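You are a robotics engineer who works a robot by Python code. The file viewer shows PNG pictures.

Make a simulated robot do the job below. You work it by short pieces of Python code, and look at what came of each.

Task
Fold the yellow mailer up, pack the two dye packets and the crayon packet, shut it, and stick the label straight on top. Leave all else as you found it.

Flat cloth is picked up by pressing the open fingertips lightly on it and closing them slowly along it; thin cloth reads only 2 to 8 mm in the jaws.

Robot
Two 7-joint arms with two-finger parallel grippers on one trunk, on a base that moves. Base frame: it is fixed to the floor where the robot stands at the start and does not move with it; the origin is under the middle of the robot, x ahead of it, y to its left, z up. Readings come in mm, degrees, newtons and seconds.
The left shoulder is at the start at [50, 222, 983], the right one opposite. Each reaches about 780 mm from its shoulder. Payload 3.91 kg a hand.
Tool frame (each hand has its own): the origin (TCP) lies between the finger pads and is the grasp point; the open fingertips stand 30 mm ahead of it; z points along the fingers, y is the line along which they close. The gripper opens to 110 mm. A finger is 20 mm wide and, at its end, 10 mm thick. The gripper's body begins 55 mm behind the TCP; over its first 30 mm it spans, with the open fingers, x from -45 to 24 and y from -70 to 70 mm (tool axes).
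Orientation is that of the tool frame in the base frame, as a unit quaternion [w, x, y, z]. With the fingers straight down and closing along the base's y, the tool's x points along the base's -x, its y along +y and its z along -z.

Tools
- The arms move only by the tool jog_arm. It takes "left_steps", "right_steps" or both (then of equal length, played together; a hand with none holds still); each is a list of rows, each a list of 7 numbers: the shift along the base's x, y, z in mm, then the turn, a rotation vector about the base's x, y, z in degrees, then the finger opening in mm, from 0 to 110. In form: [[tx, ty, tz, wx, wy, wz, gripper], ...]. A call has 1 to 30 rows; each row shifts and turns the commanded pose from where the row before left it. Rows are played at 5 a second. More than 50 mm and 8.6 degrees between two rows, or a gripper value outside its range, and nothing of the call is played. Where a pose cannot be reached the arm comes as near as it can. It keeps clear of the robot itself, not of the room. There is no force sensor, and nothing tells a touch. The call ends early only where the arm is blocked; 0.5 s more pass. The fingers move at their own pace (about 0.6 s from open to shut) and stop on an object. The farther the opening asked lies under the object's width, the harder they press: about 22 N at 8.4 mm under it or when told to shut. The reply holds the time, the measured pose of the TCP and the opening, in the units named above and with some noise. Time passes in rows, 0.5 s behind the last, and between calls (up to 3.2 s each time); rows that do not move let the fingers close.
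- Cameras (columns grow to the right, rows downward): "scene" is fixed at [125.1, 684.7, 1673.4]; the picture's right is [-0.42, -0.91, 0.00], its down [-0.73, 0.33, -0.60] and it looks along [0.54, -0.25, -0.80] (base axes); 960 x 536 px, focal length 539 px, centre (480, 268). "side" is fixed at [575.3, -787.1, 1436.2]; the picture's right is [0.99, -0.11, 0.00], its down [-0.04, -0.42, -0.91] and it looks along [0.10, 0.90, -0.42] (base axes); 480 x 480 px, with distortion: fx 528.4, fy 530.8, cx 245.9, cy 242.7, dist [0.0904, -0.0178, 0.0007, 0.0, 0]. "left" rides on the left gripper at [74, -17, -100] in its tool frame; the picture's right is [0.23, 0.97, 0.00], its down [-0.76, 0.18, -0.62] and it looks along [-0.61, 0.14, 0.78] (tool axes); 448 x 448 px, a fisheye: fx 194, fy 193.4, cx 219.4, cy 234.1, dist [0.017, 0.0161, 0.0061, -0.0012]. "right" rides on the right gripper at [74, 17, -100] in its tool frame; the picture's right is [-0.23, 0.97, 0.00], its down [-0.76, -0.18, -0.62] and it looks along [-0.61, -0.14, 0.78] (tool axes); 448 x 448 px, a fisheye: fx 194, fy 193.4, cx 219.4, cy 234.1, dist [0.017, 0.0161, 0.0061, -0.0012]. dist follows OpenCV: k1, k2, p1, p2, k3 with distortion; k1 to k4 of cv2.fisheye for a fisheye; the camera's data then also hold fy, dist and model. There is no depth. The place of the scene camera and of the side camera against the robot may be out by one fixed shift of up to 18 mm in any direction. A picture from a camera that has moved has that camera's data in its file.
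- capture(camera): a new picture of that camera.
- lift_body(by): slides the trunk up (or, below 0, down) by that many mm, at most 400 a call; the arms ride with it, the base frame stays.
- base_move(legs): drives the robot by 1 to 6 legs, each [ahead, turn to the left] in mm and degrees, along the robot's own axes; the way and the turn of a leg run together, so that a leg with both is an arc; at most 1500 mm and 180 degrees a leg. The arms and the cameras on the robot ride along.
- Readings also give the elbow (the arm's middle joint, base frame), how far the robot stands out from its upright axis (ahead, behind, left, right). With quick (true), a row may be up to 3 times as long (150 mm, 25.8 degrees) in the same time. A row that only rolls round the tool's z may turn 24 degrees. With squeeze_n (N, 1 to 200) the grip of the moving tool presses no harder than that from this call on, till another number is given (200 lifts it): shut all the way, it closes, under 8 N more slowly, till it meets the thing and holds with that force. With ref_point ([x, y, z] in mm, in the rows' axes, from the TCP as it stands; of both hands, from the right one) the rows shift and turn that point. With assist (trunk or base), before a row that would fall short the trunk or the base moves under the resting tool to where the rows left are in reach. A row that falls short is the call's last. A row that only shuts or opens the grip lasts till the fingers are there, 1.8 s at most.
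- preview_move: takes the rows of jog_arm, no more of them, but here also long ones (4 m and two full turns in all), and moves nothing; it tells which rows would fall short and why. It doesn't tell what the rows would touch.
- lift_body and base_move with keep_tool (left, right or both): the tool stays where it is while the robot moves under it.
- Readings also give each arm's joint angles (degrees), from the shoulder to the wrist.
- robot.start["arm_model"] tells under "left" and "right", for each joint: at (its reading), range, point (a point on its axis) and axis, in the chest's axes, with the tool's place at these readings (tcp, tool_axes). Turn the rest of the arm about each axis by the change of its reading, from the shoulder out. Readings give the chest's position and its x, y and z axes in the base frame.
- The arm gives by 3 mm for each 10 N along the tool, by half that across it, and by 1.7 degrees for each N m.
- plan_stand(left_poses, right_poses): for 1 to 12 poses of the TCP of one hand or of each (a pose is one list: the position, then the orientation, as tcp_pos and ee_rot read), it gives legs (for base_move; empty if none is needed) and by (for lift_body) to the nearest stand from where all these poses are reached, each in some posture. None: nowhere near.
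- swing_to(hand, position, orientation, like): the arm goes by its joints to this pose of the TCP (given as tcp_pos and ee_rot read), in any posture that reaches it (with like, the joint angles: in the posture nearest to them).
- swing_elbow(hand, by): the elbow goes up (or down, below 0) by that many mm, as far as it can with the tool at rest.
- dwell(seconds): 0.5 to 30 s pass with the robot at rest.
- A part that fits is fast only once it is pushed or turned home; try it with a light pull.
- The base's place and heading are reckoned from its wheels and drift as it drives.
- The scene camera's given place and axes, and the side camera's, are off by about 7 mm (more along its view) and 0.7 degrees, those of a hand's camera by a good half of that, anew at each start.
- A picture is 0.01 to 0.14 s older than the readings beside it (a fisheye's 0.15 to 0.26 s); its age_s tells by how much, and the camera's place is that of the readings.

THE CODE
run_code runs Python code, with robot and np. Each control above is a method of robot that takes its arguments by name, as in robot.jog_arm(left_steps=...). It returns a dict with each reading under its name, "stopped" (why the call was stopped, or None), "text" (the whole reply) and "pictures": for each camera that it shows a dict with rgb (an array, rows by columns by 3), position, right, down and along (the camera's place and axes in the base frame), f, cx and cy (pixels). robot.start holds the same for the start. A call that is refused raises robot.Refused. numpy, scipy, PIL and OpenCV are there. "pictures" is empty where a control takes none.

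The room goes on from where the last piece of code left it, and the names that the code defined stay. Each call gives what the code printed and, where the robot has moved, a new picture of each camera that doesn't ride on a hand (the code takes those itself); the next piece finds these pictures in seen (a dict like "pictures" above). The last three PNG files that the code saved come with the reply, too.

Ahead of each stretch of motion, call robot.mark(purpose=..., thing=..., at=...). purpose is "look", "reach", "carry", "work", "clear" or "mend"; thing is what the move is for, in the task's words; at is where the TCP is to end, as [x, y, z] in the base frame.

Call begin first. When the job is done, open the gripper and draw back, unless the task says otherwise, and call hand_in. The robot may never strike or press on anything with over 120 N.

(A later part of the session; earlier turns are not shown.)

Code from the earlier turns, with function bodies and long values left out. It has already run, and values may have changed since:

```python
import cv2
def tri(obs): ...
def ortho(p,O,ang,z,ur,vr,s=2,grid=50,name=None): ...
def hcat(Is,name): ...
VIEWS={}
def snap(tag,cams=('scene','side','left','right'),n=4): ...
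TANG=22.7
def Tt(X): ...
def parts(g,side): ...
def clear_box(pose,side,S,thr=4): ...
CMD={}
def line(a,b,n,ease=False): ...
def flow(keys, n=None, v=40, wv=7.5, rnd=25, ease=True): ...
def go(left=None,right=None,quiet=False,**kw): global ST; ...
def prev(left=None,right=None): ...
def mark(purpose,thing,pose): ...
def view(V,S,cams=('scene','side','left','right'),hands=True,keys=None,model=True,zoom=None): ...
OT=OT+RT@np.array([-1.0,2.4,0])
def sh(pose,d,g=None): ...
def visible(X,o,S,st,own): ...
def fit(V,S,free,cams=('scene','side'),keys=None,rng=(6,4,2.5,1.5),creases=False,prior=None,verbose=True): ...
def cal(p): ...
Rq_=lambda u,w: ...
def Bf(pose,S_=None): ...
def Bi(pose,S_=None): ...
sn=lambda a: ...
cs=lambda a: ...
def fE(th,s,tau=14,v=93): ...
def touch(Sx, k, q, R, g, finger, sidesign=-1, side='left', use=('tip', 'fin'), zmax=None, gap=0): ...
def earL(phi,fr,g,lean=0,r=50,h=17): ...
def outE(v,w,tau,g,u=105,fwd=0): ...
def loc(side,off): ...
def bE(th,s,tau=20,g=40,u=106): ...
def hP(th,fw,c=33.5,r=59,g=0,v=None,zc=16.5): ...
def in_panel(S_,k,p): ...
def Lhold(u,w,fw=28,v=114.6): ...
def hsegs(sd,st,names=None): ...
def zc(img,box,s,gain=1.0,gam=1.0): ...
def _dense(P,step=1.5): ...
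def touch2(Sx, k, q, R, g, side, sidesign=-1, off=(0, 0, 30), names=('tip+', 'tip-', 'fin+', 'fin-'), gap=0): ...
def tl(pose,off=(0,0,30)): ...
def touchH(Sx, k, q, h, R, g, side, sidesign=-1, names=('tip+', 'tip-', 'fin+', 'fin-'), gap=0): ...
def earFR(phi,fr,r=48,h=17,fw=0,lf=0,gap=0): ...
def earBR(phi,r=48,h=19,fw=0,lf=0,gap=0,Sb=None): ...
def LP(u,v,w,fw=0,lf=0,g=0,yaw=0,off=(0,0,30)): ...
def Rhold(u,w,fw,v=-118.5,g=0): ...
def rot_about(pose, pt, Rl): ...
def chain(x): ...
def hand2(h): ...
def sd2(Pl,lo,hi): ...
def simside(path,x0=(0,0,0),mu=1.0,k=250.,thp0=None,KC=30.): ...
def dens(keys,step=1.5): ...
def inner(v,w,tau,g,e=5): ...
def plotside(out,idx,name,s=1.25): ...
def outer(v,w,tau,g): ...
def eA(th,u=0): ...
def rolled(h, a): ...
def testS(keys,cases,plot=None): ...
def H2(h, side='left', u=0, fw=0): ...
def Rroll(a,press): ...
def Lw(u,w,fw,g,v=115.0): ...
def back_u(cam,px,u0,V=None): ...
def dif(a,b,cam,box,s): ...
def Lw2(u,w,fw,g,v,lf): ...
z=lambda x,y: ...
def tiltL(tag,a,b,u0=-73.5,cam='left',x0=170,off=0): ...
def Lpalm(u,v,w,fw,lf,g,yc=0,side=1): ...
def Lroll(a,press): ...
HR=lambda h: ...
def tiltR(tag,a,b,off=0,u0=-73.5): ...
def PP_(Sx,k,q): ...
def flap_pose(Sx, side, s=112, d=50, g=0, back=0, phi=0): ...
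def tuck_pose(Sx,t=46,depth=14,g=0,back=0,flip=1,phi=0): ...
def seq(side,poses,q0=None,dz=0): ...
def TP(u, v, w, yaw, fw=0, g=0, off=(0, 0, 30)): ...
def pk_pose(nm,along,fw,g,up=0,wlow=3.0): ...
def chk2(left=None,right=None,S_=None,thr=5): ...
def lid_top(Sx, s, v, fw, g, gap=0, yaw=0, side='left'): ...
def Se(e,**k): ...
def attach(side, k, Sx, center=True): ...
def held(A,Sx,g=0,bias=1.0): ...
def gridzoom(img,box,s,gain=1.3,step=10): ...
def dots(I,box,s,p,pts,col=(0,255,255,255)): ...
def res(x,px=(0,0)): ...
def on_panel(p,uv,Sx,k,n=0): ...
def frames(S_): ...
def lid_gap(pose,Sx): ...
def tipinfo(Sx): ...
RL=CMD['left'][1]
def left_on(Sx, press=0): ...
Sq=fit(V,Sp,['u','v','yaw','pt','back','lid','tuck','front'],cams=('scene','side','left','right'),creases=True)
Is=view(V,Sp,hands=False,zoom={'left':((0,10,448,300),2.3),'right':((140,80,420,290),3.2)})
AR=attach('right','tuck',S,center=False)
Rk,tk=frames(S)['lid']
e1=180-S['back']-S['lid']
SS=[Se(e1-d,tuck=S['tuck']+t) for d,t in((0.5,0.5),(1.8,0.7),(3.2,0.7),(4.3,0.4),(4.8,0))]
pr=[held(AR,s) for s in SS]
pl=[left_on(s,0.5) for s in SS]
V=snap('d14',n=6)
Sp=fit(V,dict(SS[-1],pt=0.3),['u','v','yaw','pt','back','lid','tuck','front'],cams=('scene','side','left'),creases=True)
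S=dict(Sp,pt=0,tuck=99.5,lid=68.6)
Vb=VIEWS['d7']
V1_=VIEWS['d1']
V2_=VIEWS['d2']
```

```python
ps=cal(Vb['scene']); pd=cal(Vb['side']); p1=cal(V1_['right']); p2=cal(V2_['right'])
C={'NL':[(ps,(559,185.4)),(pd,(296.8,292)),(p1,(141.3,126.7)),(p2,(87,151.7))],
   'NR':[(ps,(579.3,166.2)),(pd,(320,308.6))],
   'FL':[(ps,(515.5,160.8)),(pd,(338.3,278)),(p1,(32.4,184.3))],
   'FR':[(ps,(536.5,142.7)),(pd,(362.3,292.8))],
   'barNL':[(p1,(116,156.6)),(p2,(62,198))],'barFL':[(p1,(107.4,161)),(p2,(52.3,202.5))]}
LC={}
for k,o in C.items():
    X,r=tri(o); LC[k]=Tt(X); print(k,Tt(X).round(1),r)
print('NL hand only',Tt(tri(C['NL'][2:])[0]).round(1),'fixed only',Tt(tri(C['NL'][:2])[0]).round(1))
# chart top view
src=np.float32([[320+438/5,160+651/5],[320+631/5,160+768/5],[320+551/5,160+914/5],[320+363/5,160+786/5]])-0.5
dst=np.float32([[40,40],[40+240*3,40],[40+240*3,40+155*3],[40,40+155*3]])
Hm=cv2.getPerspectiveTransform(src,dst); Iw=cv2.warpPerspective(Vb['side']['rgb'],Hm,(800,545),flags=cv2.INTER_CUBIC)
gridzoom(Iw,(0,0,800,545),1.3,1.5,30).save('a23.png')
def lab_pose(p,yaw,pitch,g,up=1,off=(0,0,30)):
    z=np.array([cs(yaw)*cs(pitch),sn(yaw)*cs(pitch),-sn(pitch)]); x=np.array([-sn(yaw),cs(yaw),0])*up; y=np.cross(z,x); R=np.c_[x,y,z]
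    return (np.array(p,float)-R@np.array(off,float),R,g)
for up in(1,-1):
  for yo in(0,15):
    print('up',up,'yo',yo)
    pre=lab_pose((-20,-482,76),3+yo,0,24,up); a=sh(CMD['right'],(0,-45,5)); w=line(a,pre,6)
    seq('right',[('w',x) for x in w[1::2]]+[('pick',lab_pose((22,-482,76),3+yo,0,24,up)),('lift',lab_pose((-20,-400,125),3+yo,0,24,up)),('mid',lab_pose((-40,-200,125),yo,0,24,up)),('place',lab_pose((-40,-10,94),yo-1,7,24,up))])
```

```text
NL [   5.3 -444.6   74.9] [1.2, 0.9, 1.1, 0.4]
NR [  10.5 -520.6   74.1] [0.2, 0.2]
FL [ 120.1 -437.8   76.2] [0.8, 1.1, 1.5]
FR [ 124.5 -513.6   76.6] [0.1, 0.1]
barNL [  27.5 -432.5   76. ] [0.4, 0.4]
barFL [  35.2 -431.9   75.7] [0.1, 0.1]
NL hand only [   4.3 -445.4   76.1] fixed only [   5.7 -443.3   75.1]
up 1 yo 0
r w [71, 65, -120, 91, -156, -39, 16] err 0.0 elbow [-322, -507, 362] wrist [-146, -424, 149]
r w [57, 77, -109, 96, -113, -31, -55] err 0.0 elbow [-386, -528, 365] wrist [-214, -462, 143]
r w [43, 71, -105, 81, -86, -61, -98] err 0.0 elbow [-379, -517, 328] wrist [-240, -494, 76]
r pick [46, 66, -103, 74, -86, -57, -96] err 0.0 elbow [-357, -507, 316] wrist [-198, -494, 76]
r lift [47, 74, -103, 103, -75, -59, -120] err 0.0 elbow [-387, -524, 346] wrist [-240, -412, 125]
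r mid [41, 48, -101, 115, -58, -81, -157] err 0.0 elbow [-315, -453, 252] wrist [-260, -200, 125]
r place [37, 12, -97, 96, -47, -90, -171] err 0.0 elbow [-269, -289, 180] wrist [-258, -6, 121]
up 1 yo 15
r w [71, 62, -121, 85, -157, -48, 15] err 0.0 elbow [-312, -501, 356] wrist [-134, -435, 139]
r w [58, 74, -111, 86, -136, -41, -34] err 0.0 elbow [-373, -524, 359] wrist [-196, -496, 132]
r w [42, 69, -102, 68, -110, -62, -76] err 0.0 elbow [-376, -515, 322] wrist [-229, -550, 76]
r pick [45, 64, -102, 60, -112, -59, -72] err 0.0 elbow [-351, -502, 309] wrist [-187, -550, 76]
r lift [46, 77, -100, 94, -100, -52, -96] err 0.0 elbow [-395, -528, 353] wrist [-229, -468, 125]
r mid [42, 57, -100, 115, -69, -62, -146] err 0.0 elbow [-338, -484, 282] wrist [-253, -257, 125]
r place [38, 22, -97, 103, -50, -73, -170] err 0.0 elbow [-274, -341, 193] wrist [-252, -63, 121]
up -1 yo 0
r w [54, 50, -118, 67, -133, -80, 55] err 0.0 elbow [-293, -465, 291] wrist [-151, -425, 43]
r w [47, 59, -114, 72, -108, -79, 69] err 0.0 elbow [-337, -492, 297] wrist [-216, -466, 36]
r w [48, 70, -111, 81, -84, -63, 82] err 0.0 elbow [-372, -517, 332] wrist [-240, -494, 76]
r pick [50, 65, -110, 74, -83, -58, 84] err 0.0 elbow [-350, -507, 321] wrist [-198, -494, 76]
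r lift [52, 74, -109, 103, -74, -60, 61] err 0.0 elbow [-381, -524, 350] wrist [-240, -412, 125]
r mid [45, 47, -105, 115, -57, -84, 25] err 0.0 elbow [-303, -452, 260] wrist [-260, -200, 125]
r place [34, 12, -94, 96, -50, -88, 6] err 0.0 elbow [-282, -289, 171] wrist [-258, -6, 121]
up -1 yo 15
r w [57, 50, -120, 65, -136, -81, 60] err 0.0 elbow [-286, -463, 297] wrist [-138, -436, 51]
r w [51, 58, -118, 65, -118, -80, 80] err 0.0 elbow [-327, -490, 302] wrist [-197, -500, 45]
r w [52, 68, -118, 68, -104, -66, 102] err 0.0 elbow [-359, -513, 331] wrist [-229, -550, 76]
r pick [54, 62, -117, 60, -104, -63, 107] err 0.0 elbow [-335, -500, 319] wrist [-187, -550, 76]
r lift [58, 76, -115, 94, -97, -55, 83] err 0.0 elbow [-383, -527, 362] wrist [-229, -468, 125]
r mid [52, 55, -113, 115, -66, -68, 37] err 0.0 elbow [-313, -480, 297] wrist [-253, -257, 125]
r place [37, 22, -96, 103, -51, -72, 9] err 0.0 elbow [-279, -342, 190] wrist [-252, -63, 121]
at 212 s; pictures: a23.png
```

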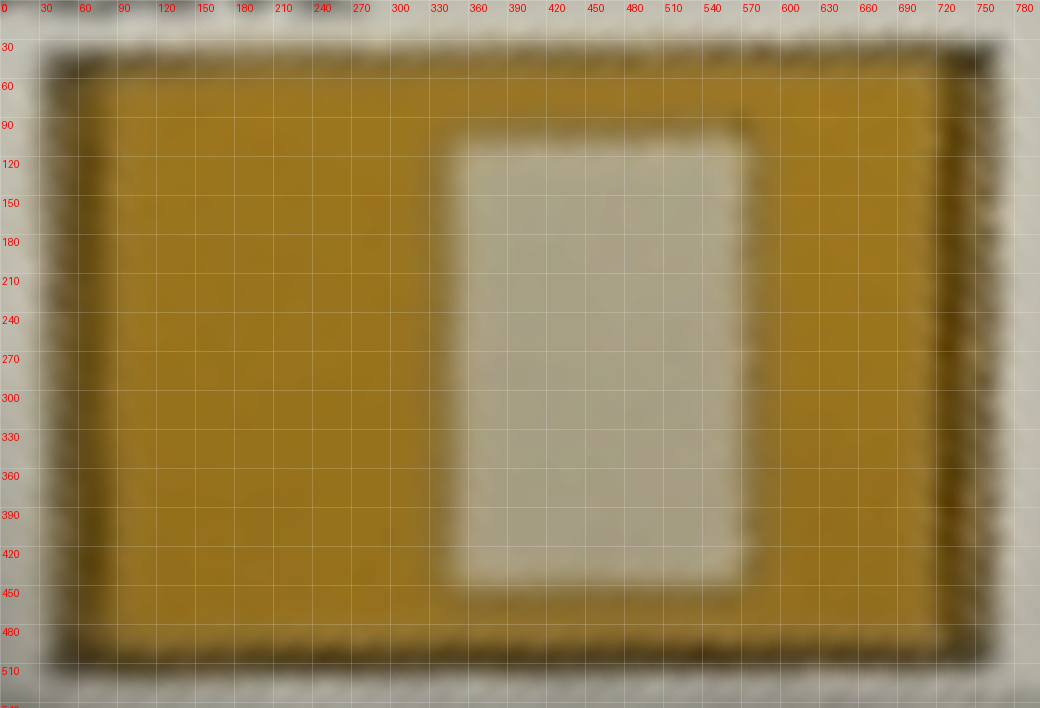

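```python
R0_=CMD['right']; print(R0_[1].round(2))
r1=(R0_[0]-R0_[1][:,1]*1.5,R0_[1],8.5)
r2=(r1[0]-R0_[1][:,2]*40+np.array([-2,0,6.]),R0_[1],12)
pr=[r1]*3+[(r1[0]-R0_[1][:,2]*8+np.array([-1,0,3.]),R0_[1],8.5),(r1[0]-R0_[1][:,2]*24+np.array([-2,0,5.]),R0_[1],8.5),r2]
eC=23.41
S_l=dict(S,lid=180-S['back']-eC)
Rk,tk=frames(S_l)['lid']; qL=Rk.T@(CMD['left'][0]+RL@np.array([10,0,30.])-tk); print(qL-[154.3,0,0])
pl=[CMD['left']]*5+[left_on(Se(e)) for e in(22.4,20.5,19)]
mark('work','lid of the yellow mailer',pl[-1])
go(pl,pr)
V=snap('d15',n=6)
Sp=fit(V,Se(18,tuck=91),['u','v','yaw','back','lid','tuck','front'],cams=('scene','side','left','right'),creases=True)
print(tipinfo(Sp))
hcat([gridzoom(V['left']['rgb'],(30,20,400,260),3,1.4,20),zc(V['right']['rgb'],(100,80,448,300),2.4,1.5)],'a24.png')
hcat([gridzoom(V['scene']['rgb'],(350,270,495,425),7,1.7),gridzoom(V['side']['rgb'],(160,195,260,275),9,1.6)],'b24.png')
```

```text
[[ 0.2  1.   0. ]
 [-0.  -0.   1. ]
 [ 1.  -0.2  0. ]]
[97.8 26.5  2.5]
["left joints allow a turn about the tool's z of: [240.0, -100.0]", "right joints allow a turn about the tool's z of: [130.0, -220.0]"]
t 213.9 chest [-482.  -17.  417.]
left tcp [ -0.7  34.1 142.4] err [1.6 1.6 3. ] rot err [-0.2  0.  -0.2] g 55.4 q [83, 23, -97, 88, 79, -78, 68] elb [-139.  292.  380.]
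right tcp [ -72.2 -148.7   98.6] err [ 2.4 -1.1  0.9] rot err [ 0.1 -0.2  0.1] g 12.1 q [68, 40, -124, 72, -154, -68, 45] elb [-238. -432.  312.]
{'u': 3.4, 'v': 6.5, 'yaw': 0.1, 'back': 89.0, 'lid': 72.4, 'tuck': 91.0, 'front': 83.6} n [('scene', 318), ('side', 59), ('left', 202), ('right', 159)] med 0.28
{'above': np.float64(-19.5), 'margin': np.float64(-4.9)}
at 214 s; pictures: scene, side, a24.png, b24.png
```

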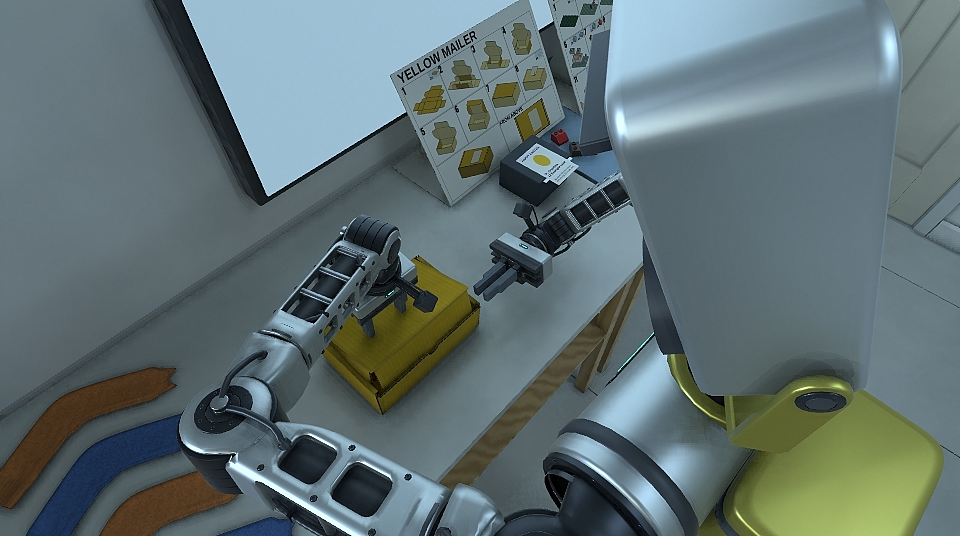

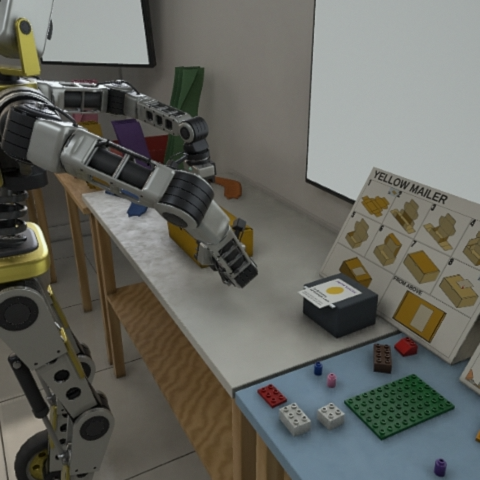

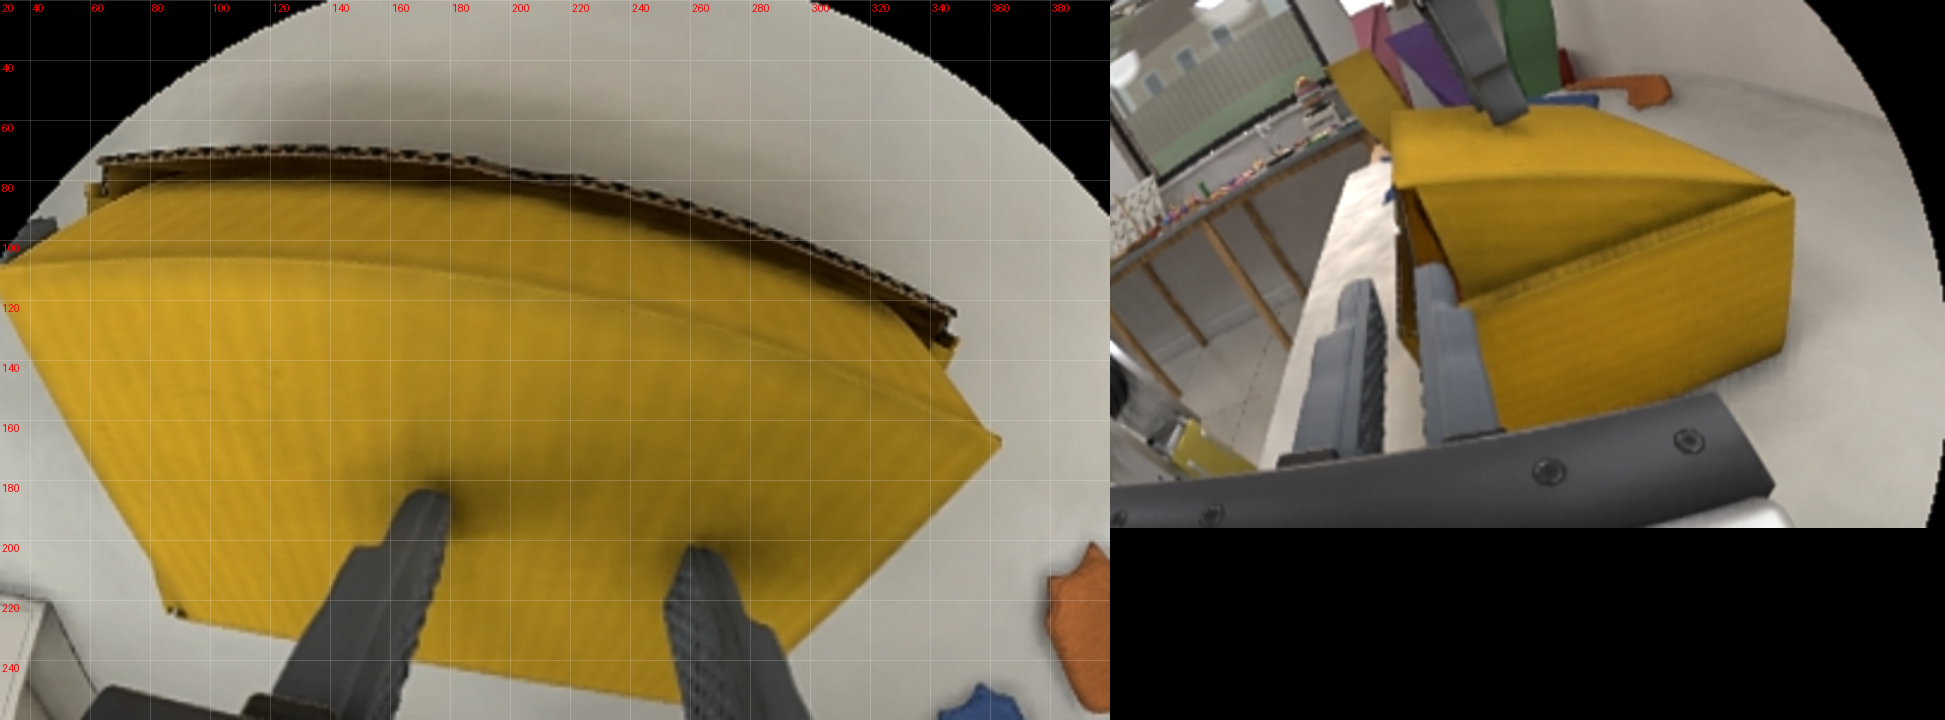

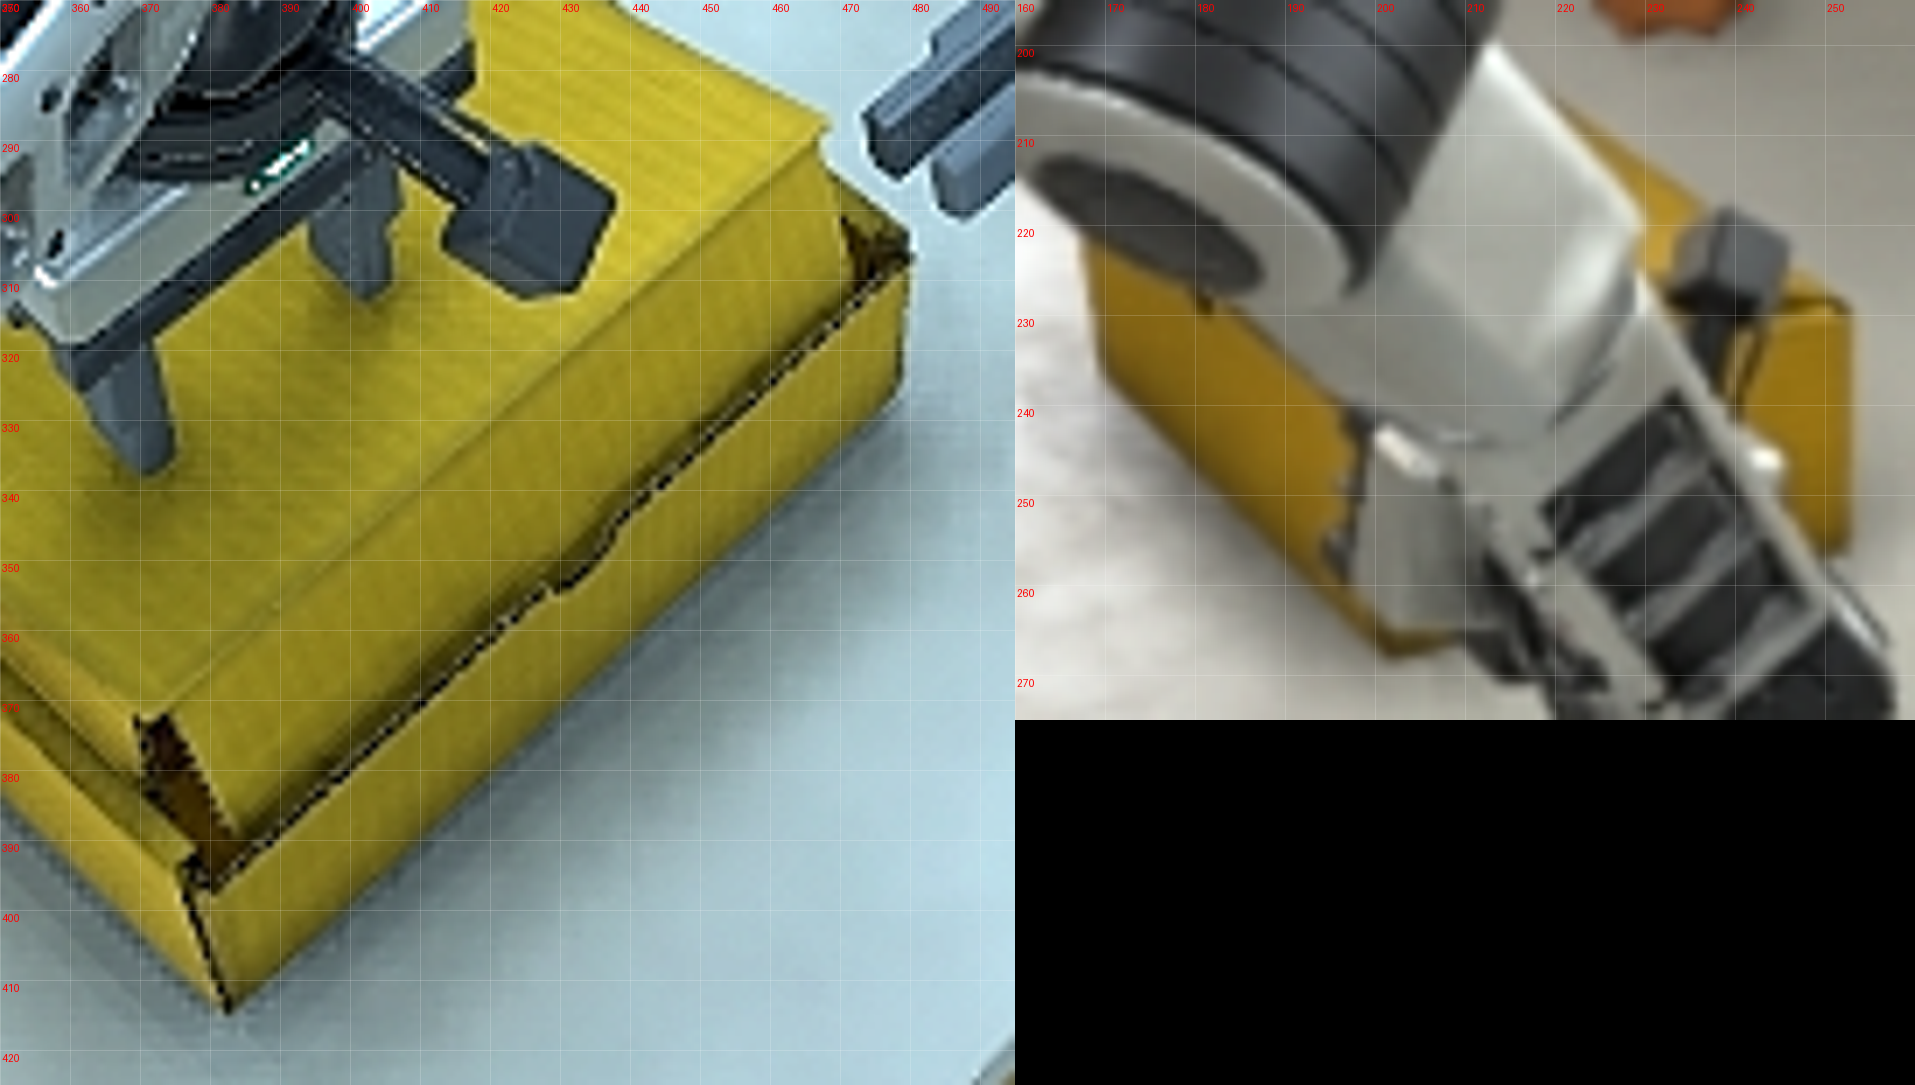

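```python
S=dict(Sp)
e1=180-S['back']-S['lid']; eC=e1-1.6
Rk,tk=frames(Se(eC))['lid']; qL=Rk.T@(CMD['left'][0]+RL@np.array([10,0,30.])-tk); print(qL-[154.3,0,0])
pl=[left_on(Se(e)) for e in(15,11,7,3.5,0.5,-1.5,-3,-3)]
print([np.round(p[0]+RL@np.array([10,0,30.]),1).tolist() for p in pl])
mark('work','lid of the yellow mailer',pl[-1])
go(pl,None)
V=snap('d16',n=6)
Sp=fit(V,Se(0,tuck=84),['u','v','yaw','back','lid','front'],cams=('scene','side','left','right'),creases=True)
print(180-Sp['back']-Sp['lid'])
hcat([gridzoom(V['left']['rgb'],(30,40,400,280),3,1.4,20),zc(V['right']['rgb'],(100,80,448,300),2.4,1.5)],'a25.png')
hcat([gridzoom(V['scene']['rgb'],(310,245,495,425),5.6,1.7),gridzoom(V['side']['rgb'],(160,195,260,275),9,1.6)],'b25.png')
```

```text
[95.4 26.2 -1.4]
[[-10.7, 32.6, 105.3], [-12.3, 32.6, 98.9], [-13.4, 32.6, 92.3], [-14.1, 32.6, 86.5], [-14.3, 32.6, 81.5], [-14.3, 32.6, 78.2], [-14.3, 32.6, 75.7], [-14.3, 32.6, 75.7]]
["left joints allow a turn about the tool's z of: [240.0, -160.0]"]
t 215.6 chest [-482.  -17.  417.]
left tcp [ -6.   34.4 108.2] err [0.9 1.9 1.7] rot err [-0.  -0.  -0.3] g 54.9 q [80, 23, -98, 87, 76, -76, 69] elb [-145.  287.  364.]
right tcp [ -72.1 -148.6   98.6] err [ 2.4 -1.   0.9] rot err [ 0.1 -0.2  0.1] g 12.1 q [68, 40, -124, 72, -154, -68, 45] elb [-238. -432.  312.]
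{'u': 3.3, 'v': 6.5, 'yaw': 0.1, 'back': 87.7, 'lid': 93.1, 'front': 84.5} n [('scene', 382), ('side', 84), ('left', 305), ('right', 222)] med 0.47
-0.7600000000000051
at 216 s; pictures: scene, side, a25.png, b25.png
```

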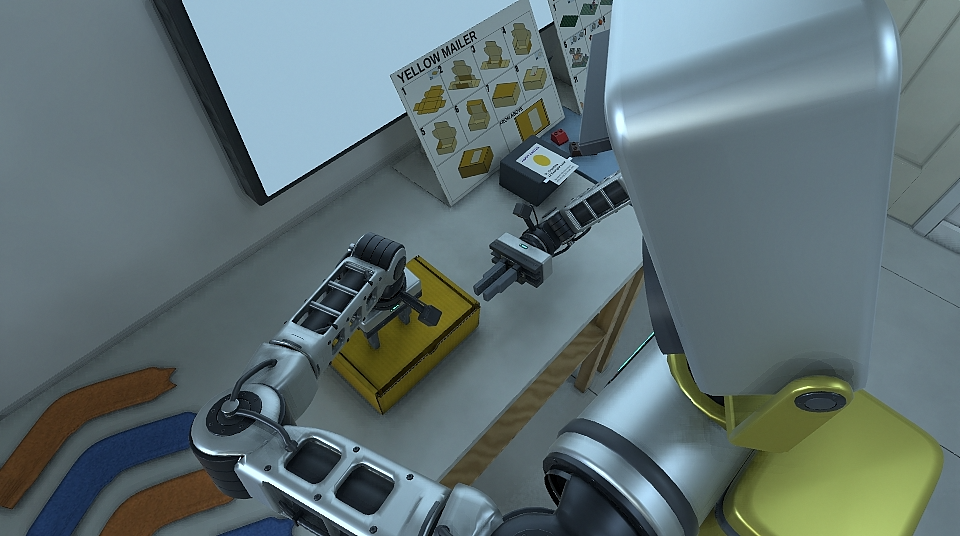

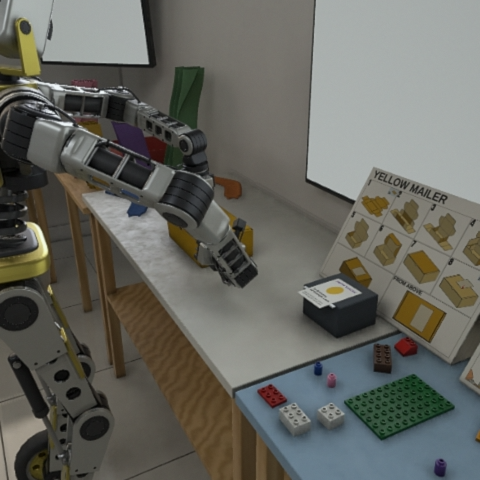

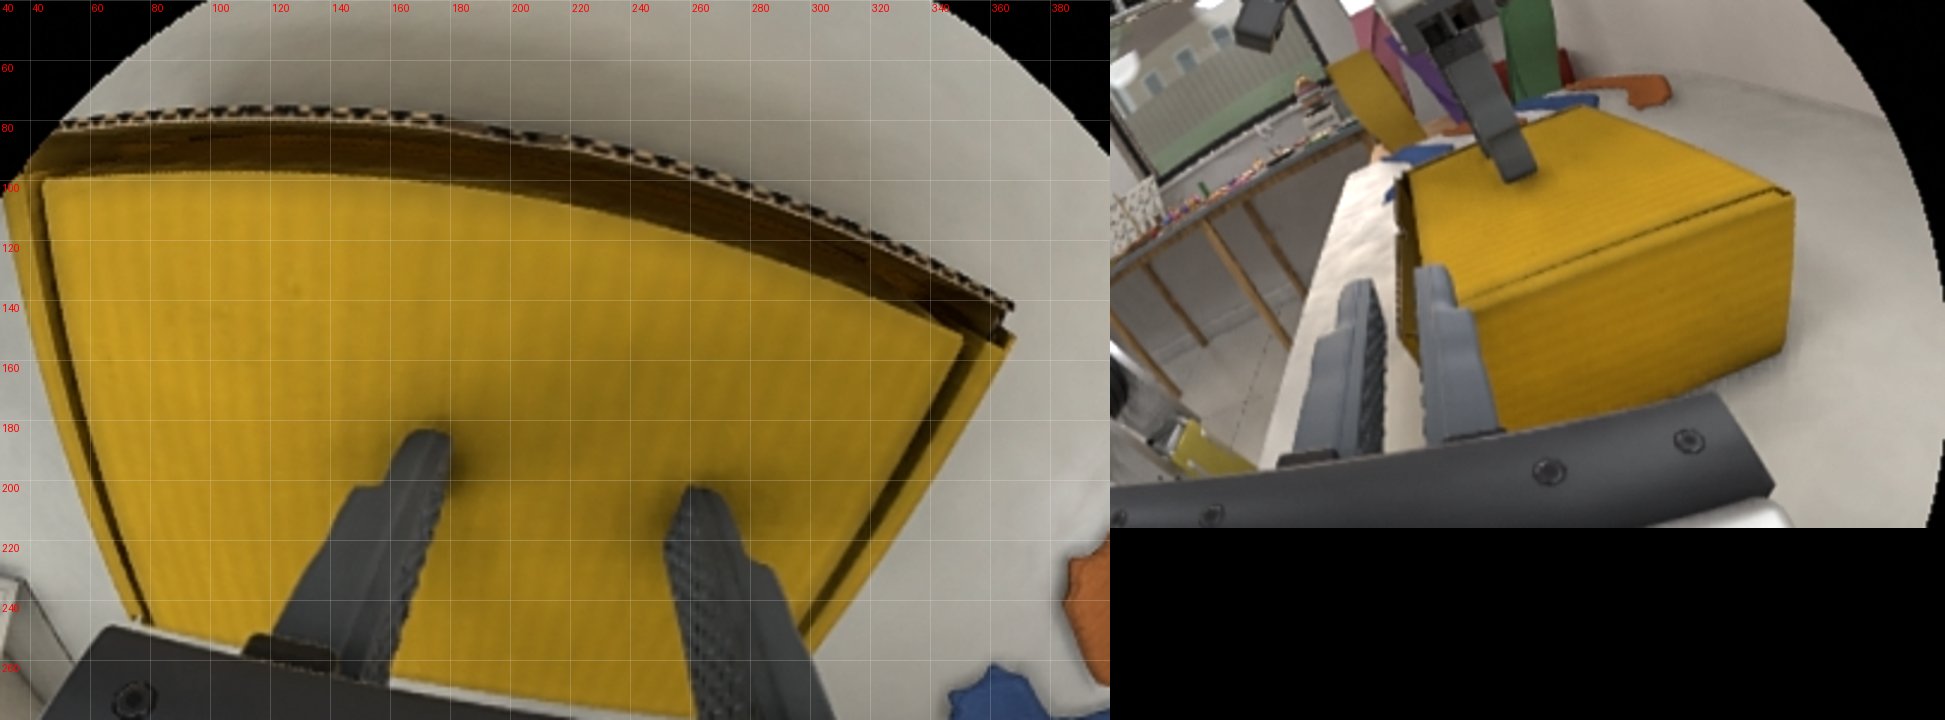

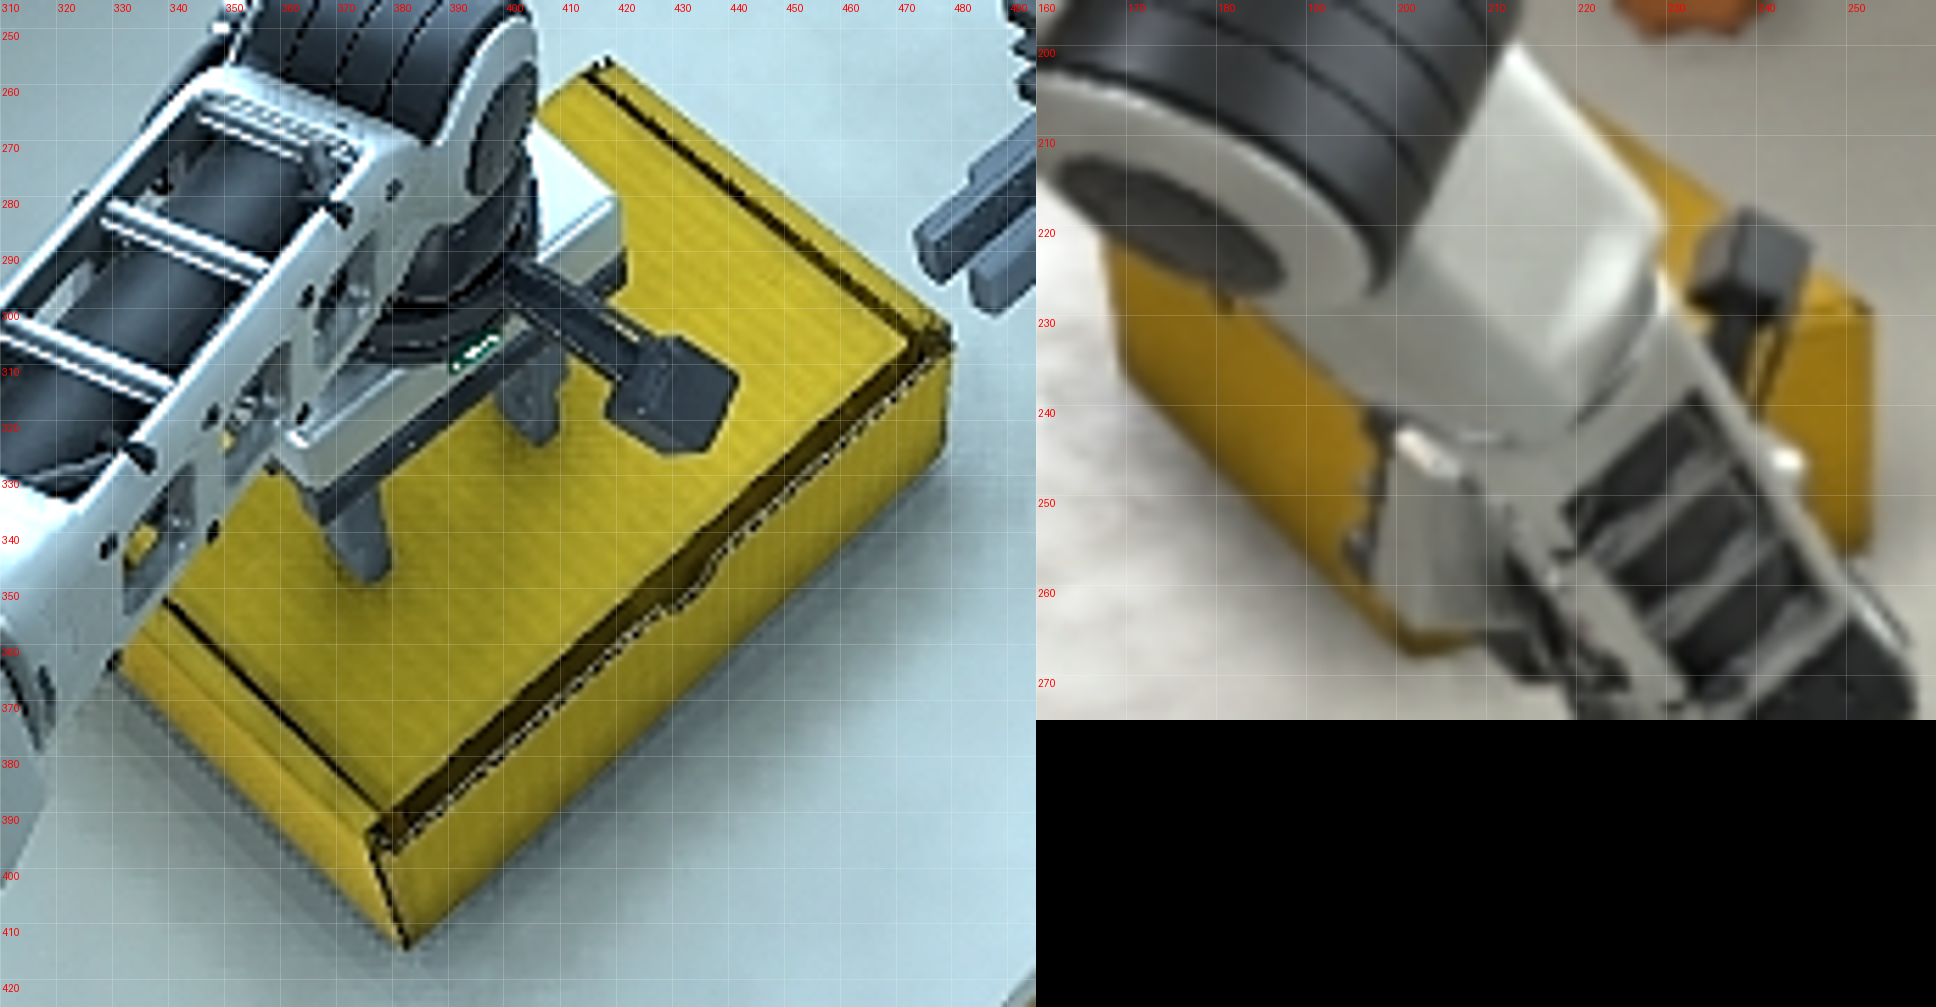

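```python
S=dict(Sp,tuck=84,dL=89.5,dR=89.5)
pl_=cal(V['left'])
I=ortho(pl_,OT,TANG,800+80,(-100,100),(-130,140),s=4.5,grid=10); I.save('a26.png')
def side_pose(p,yaw,pitch,roll,g,off=(0,0,30)):
    # fingers level along yaw, pitched down; roll 0: camera on top, 90: camera to the right
    z=np.array([cs(yaw)*cs(pitch),sn(yaw)*cs(pitch),-sn(pitch)]); rt=np.array([sn(yaw),-cs(yaw),0]); up=np.cross(rt,z)
    x=up*cs(roll)+rt*sn(roll); y=np.cross(z,x); R=np.c_[x,y,z]
    return (np.array(p,float)-R@np.array(off,float),R,g)
print(side_pose((0,0,0),89,0,12,0)[1].round(2))
Rp=side_pose((0,0,0),55,12,12,8)[1]
t0=touchH(S,'front',(-76.3-66,-42),66,Rp,8,'right',-1)
print(tl(t0),clear_box(t0,'right',S,15))
R0_=CMD['right']; bR=np.array([-2.2,1.2,-0.5])
t0=sh(t0,bR)
pr=flow([R0_,side_pose((-108,-122,88),76,6,12,8),sh(t0,(-12,-6,2)),sh(t0,(-2,0,0))],v=30,wv=7.5)+[sh(t0,(d,0,0)) for d in(2,6,9,10.5,10.5)]+[sh(t0,(d,0,0)) for d in(5,-4,-10)]
pl=[sh(CMD['left'],(0,0,-1.5)),sh(CMD['left'],(0,0,-3))]
chk2(pl,pr,thr=10); prev(pl,pr); print([tl(p).tolist() for p in pr])
```

```text
[[ 0.2  1.   0. ]
 [-0.  -0.   1. ]
 [ 1.  -0.2 -0. ]]
[-98.3 -42.   66. ] {'tip+/front': 1.2, 'tip-/front': 14.2, 'fin+/front': 6.5, 'tip+/lid': 14.1, 'tip+/tuck': 13.0}
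rows 2 15 hands ((65.9, 'fin-/tip+'), 10) {'l:tip+/lid': (-3.9, 1), 'l:tip-/lid': (-4.9, 1), 'r:tip+/oR': (7.1, 0), 'r:tip+/bR': (7.1, 0), 'r:tip+/front': (-3.9, 10), 'r:fin+/front': (0.6, 10), 'r:tip+/tuck': (4.8, 10), 'r:tip-/front': (6.4, 10), 'r:tip+/lid': (6.9, 10)}
every row is in reach
[[-87.2, -125.1, 95.2], [-102.5, -125.9, 90.3], [-110.7, -114.1, 84.7], [-111.7, -89.8, 78.4], [-111.8, -64.5, 72.0], [-109.5, -46.7, 67.3], [-102.5, -40.8, 65.5], [-98.5, -40.8, 65.5], [-94.5, -40.8, 65.5], [-91.5, -40.8, 65.5], [-90.0, -40.8, 65.5], [-90.0, -40.8, 65.5], [-95.5, -40.8, 65.5], [-104.5, -40.8, 65.5], [-110.5, -40.8, 65.5]]
at 216 s; pictures: scene, side, a26.png
```

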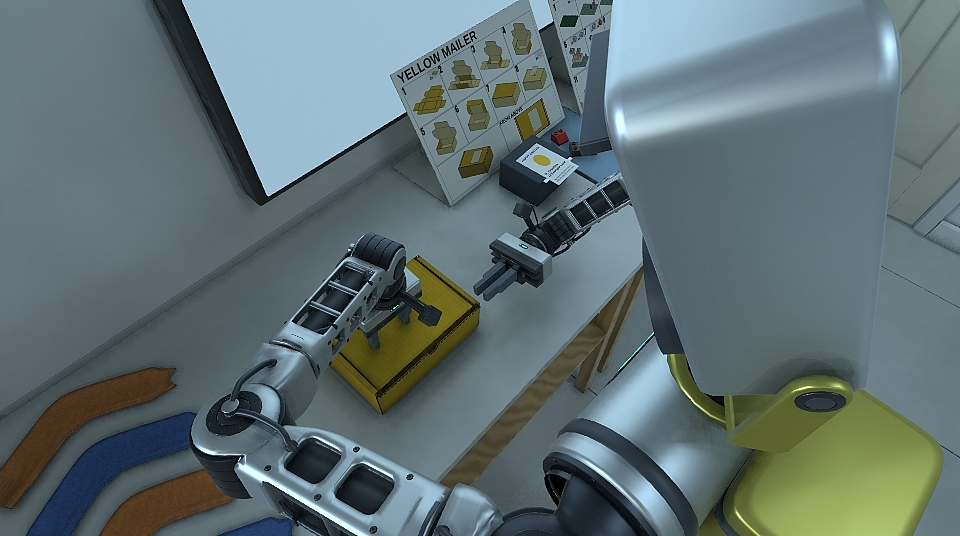

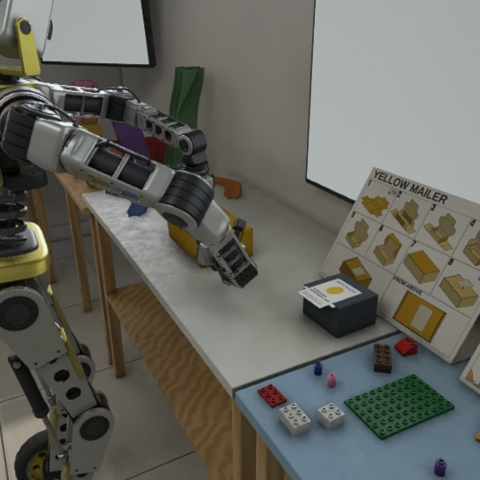

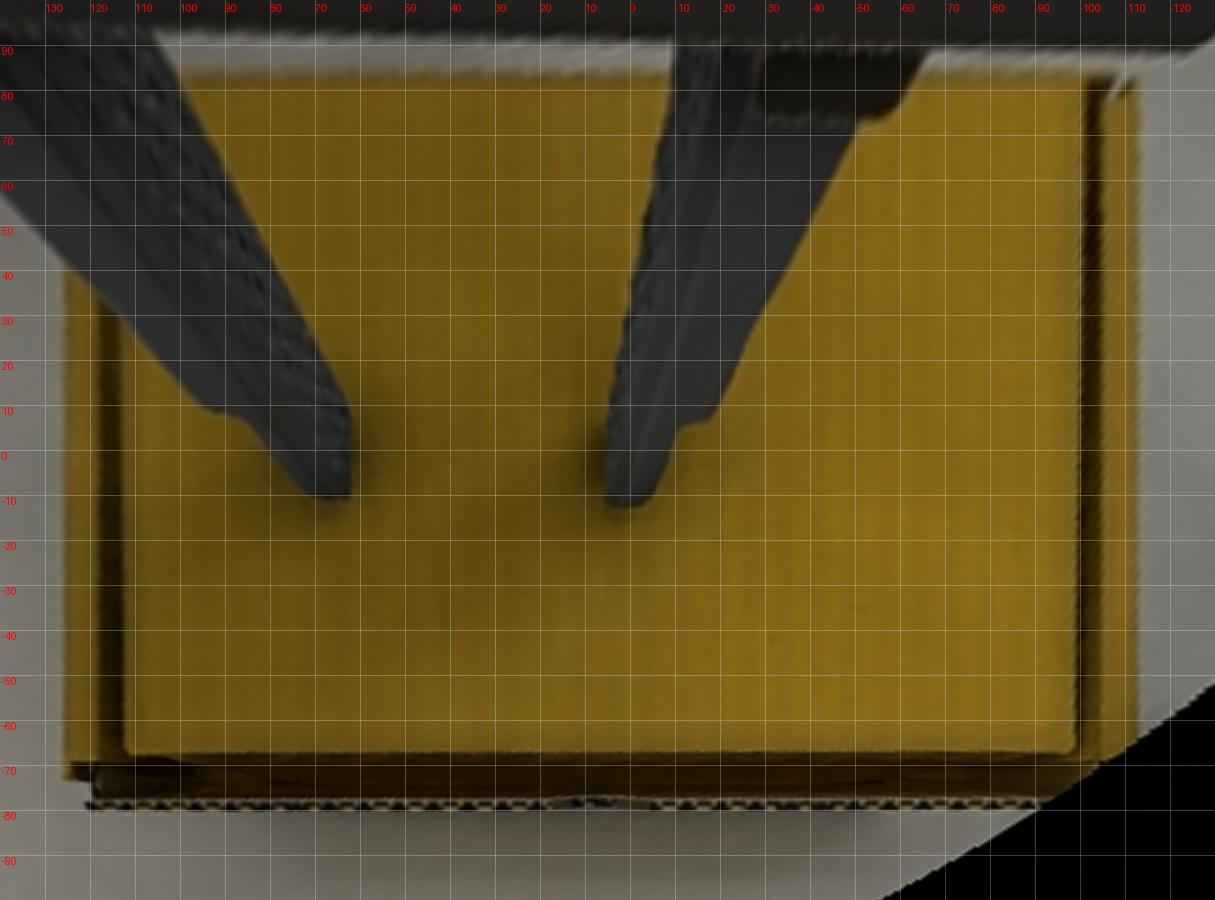

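```python
mark('work','front wall of the yellow mailer',pr[10])
go(pl,pr)
V=snap('d17',n=6)
Sp=fit(V,dict(S,front=88),['u','v','yaw','back','lid','front'],cams=('scene','side','left','right'),creases=True)
print(180-Sp['back']-Sp['lid'])
I=ortho(cal(V['left']),OT,TANG,800+80,(-100,100),(-130,140),s=4.5,grid=10); I.save('a27.png')
hcat([gridzoom(V['scene']['rgb'],(310,245,495,425),5.6,1.7),zc(V['right']['rgb'],(0,0,448,448),2.2,1.5)],'b27.png')
```

```text
["left joints allow a turn about the tool's z of: [240.0, -160.0]", "right joints allow a turn about the tool's z of: [210.0, -190.0]"]
t 219.1 chest [-482.  -17.  417.]
left tcp [ -6.   34.4 108.1] err [0.9 1.9 4.6] rot err [-0.1 -0.2 -0.3] g 54.9 q [79, 23, -98, 87, 76, -76, 69] elb [-145.  287.  364.]
right tcp [-122.5  -61.4   71.7] err [ 1.5 -3.  -0. ] rot err [ 0.2 -0.2  0.1] g 8.5 q [23, 46, -76, 108, -94, -11, -36] elb [-362. -450.  216.]
{'u': 3.8, 'v': 6.4, 'yaw': 0.2, 'back': 87.1, 'lid': 94.6, 'front': 90.4} n [('scene', 301), ('side', 327), ('left', 362), ('right', 336)] med 0.31
-1.7000000000000028
at 219 s; pictures: scene, side, a27.png
```

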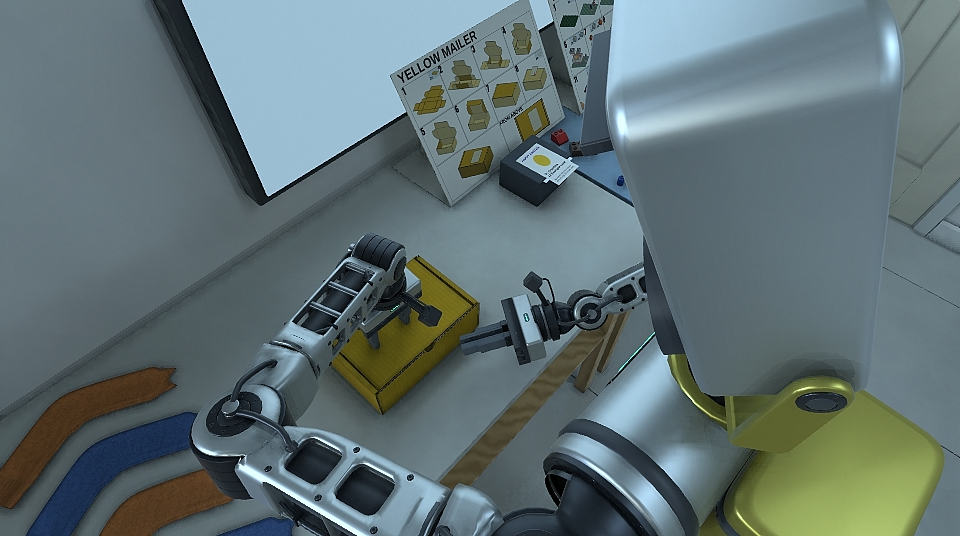

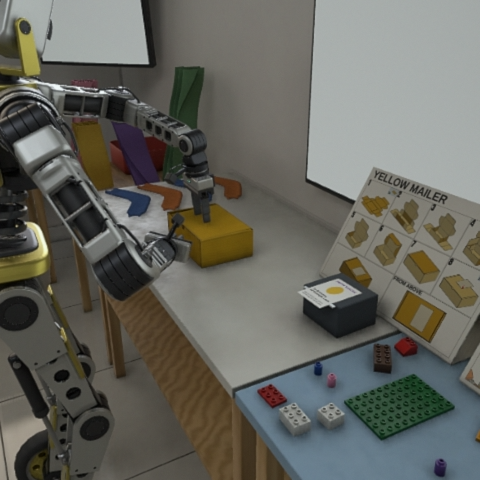

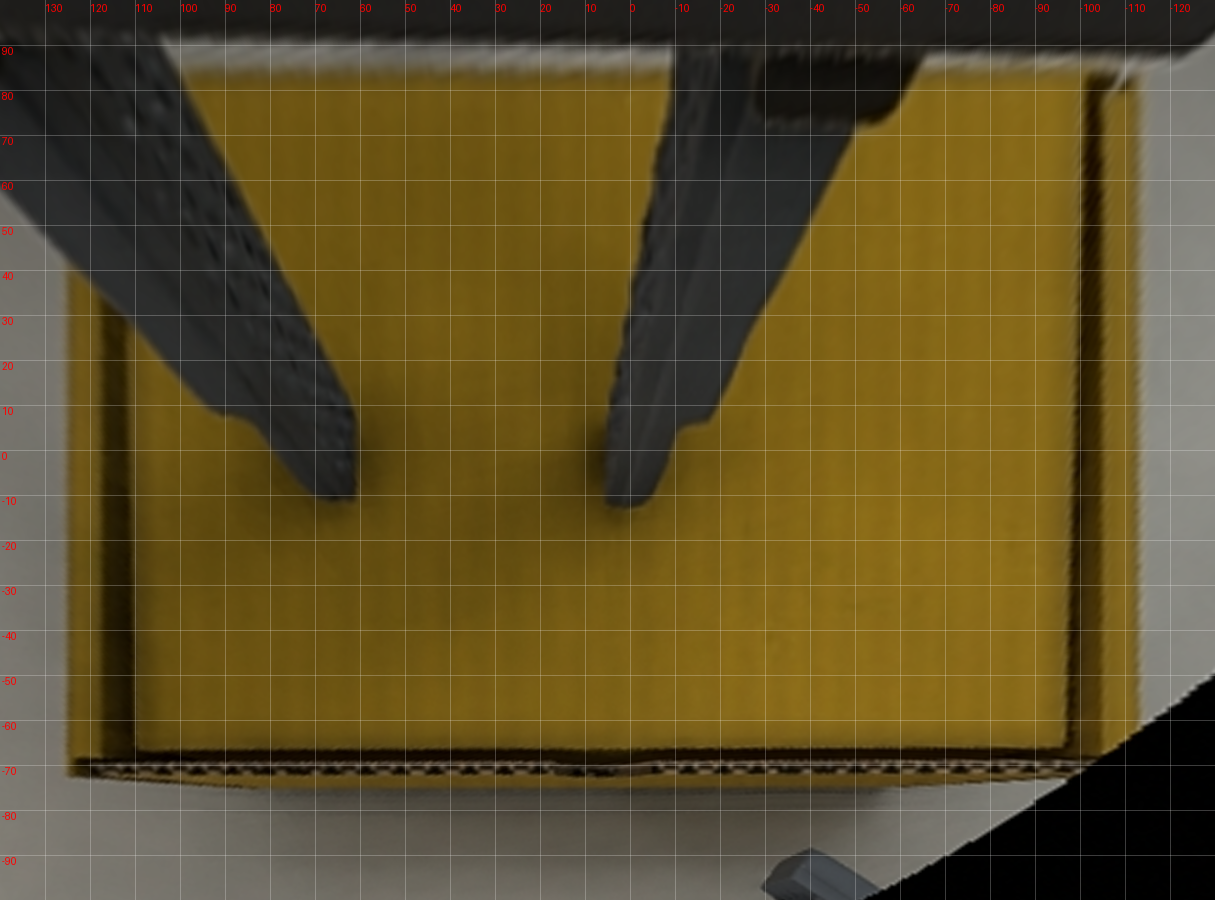

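```python
S=dict(Sp)
pd=cal(V['side']); ps=cal(V['scene'])
I=ortho(pd,OT,TANG,800,(-260,200),(-760,-400),s=2.2,grid=50); I.save('a28.png')
print('blue pin top',Tt(tri([(pd,(318.3,361)),(ps,(621,177))])[0]).round(0))
LN=(LC['NL']+LC['NR'])/2; LF=(LC['FL']+LC['FR'])/2; dL_=(LF-LN); ly=np.degrees(np.arctan2(dL_[1],dL_[0])); print(LN.round(1),LF.round(1),ly)
LN[2]=75.6
pre=side_pose(LN+np.array([-12*cs(ly),-12*sn(ly),0]),ly,0,90,22)
R0_=CMD['right']; L0_=CMD['left']
pr=flow([R0_,side_pose((-125,-160,100),40,8,35,12),side_pose((-85,-400,96),12,2,78,20),sh(pre,(-26,0,4)),sh(pre,(-1.2,1.8,0))],v=42,wv=7.8)
lw=Bf(TP(38,-19.5,150,0,5,36))
pl=flow([L0_,sh(L0_,(0,0,30)),lw],v=20)
chk2(pl,pr,thr=15); prev(pl,pr); print([tl(p).tolist() for p in pr])
print(min(min((p[0]+p[1]@c)[2] for lo,hi in parts(p[2],'right').values() for c in np.array(np.meshgrid(*zip(lo,hi))).reshape(3,-1).T) for p in pr))
```

```text
blue pin top [ -52. -606.   24.]
[   7.9 -482.6   74.5] [ 122.3 -475.7   76.4] 3.454991167210178
rows 7 15 hands ((97.1, 'fin-/tip+'), 0) {'l:tip+/lid': (7.2, 0), 'l:tip-/lid': (7.2, 0)}
every row is in reach
[[-113.9, -59.7, 71.1], [-118.6, -92.1, 80.2], [-123.4, -124.6, 89.1], [-127.7, -157.5, 97.4], [-125.1, -191.3, 100.1], [-119.1, -225.9, 100.0], [-113.3, -260.6, 99.7], [-107.6, -295.4, 99.2], [-102.0, -330.4, 98.5], [-96.6, -365.5, 97.5], [-89.8, -400.6, 95.8], [-70.8, -436.1, 90.2], [-47.4, -471.6, 83.2], [-25.4, -488.6, 77.9], [-11.1, -488.0, 75.6]]
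17.600000000000584
at 219 s; pictures: scene, side, a28.png
```

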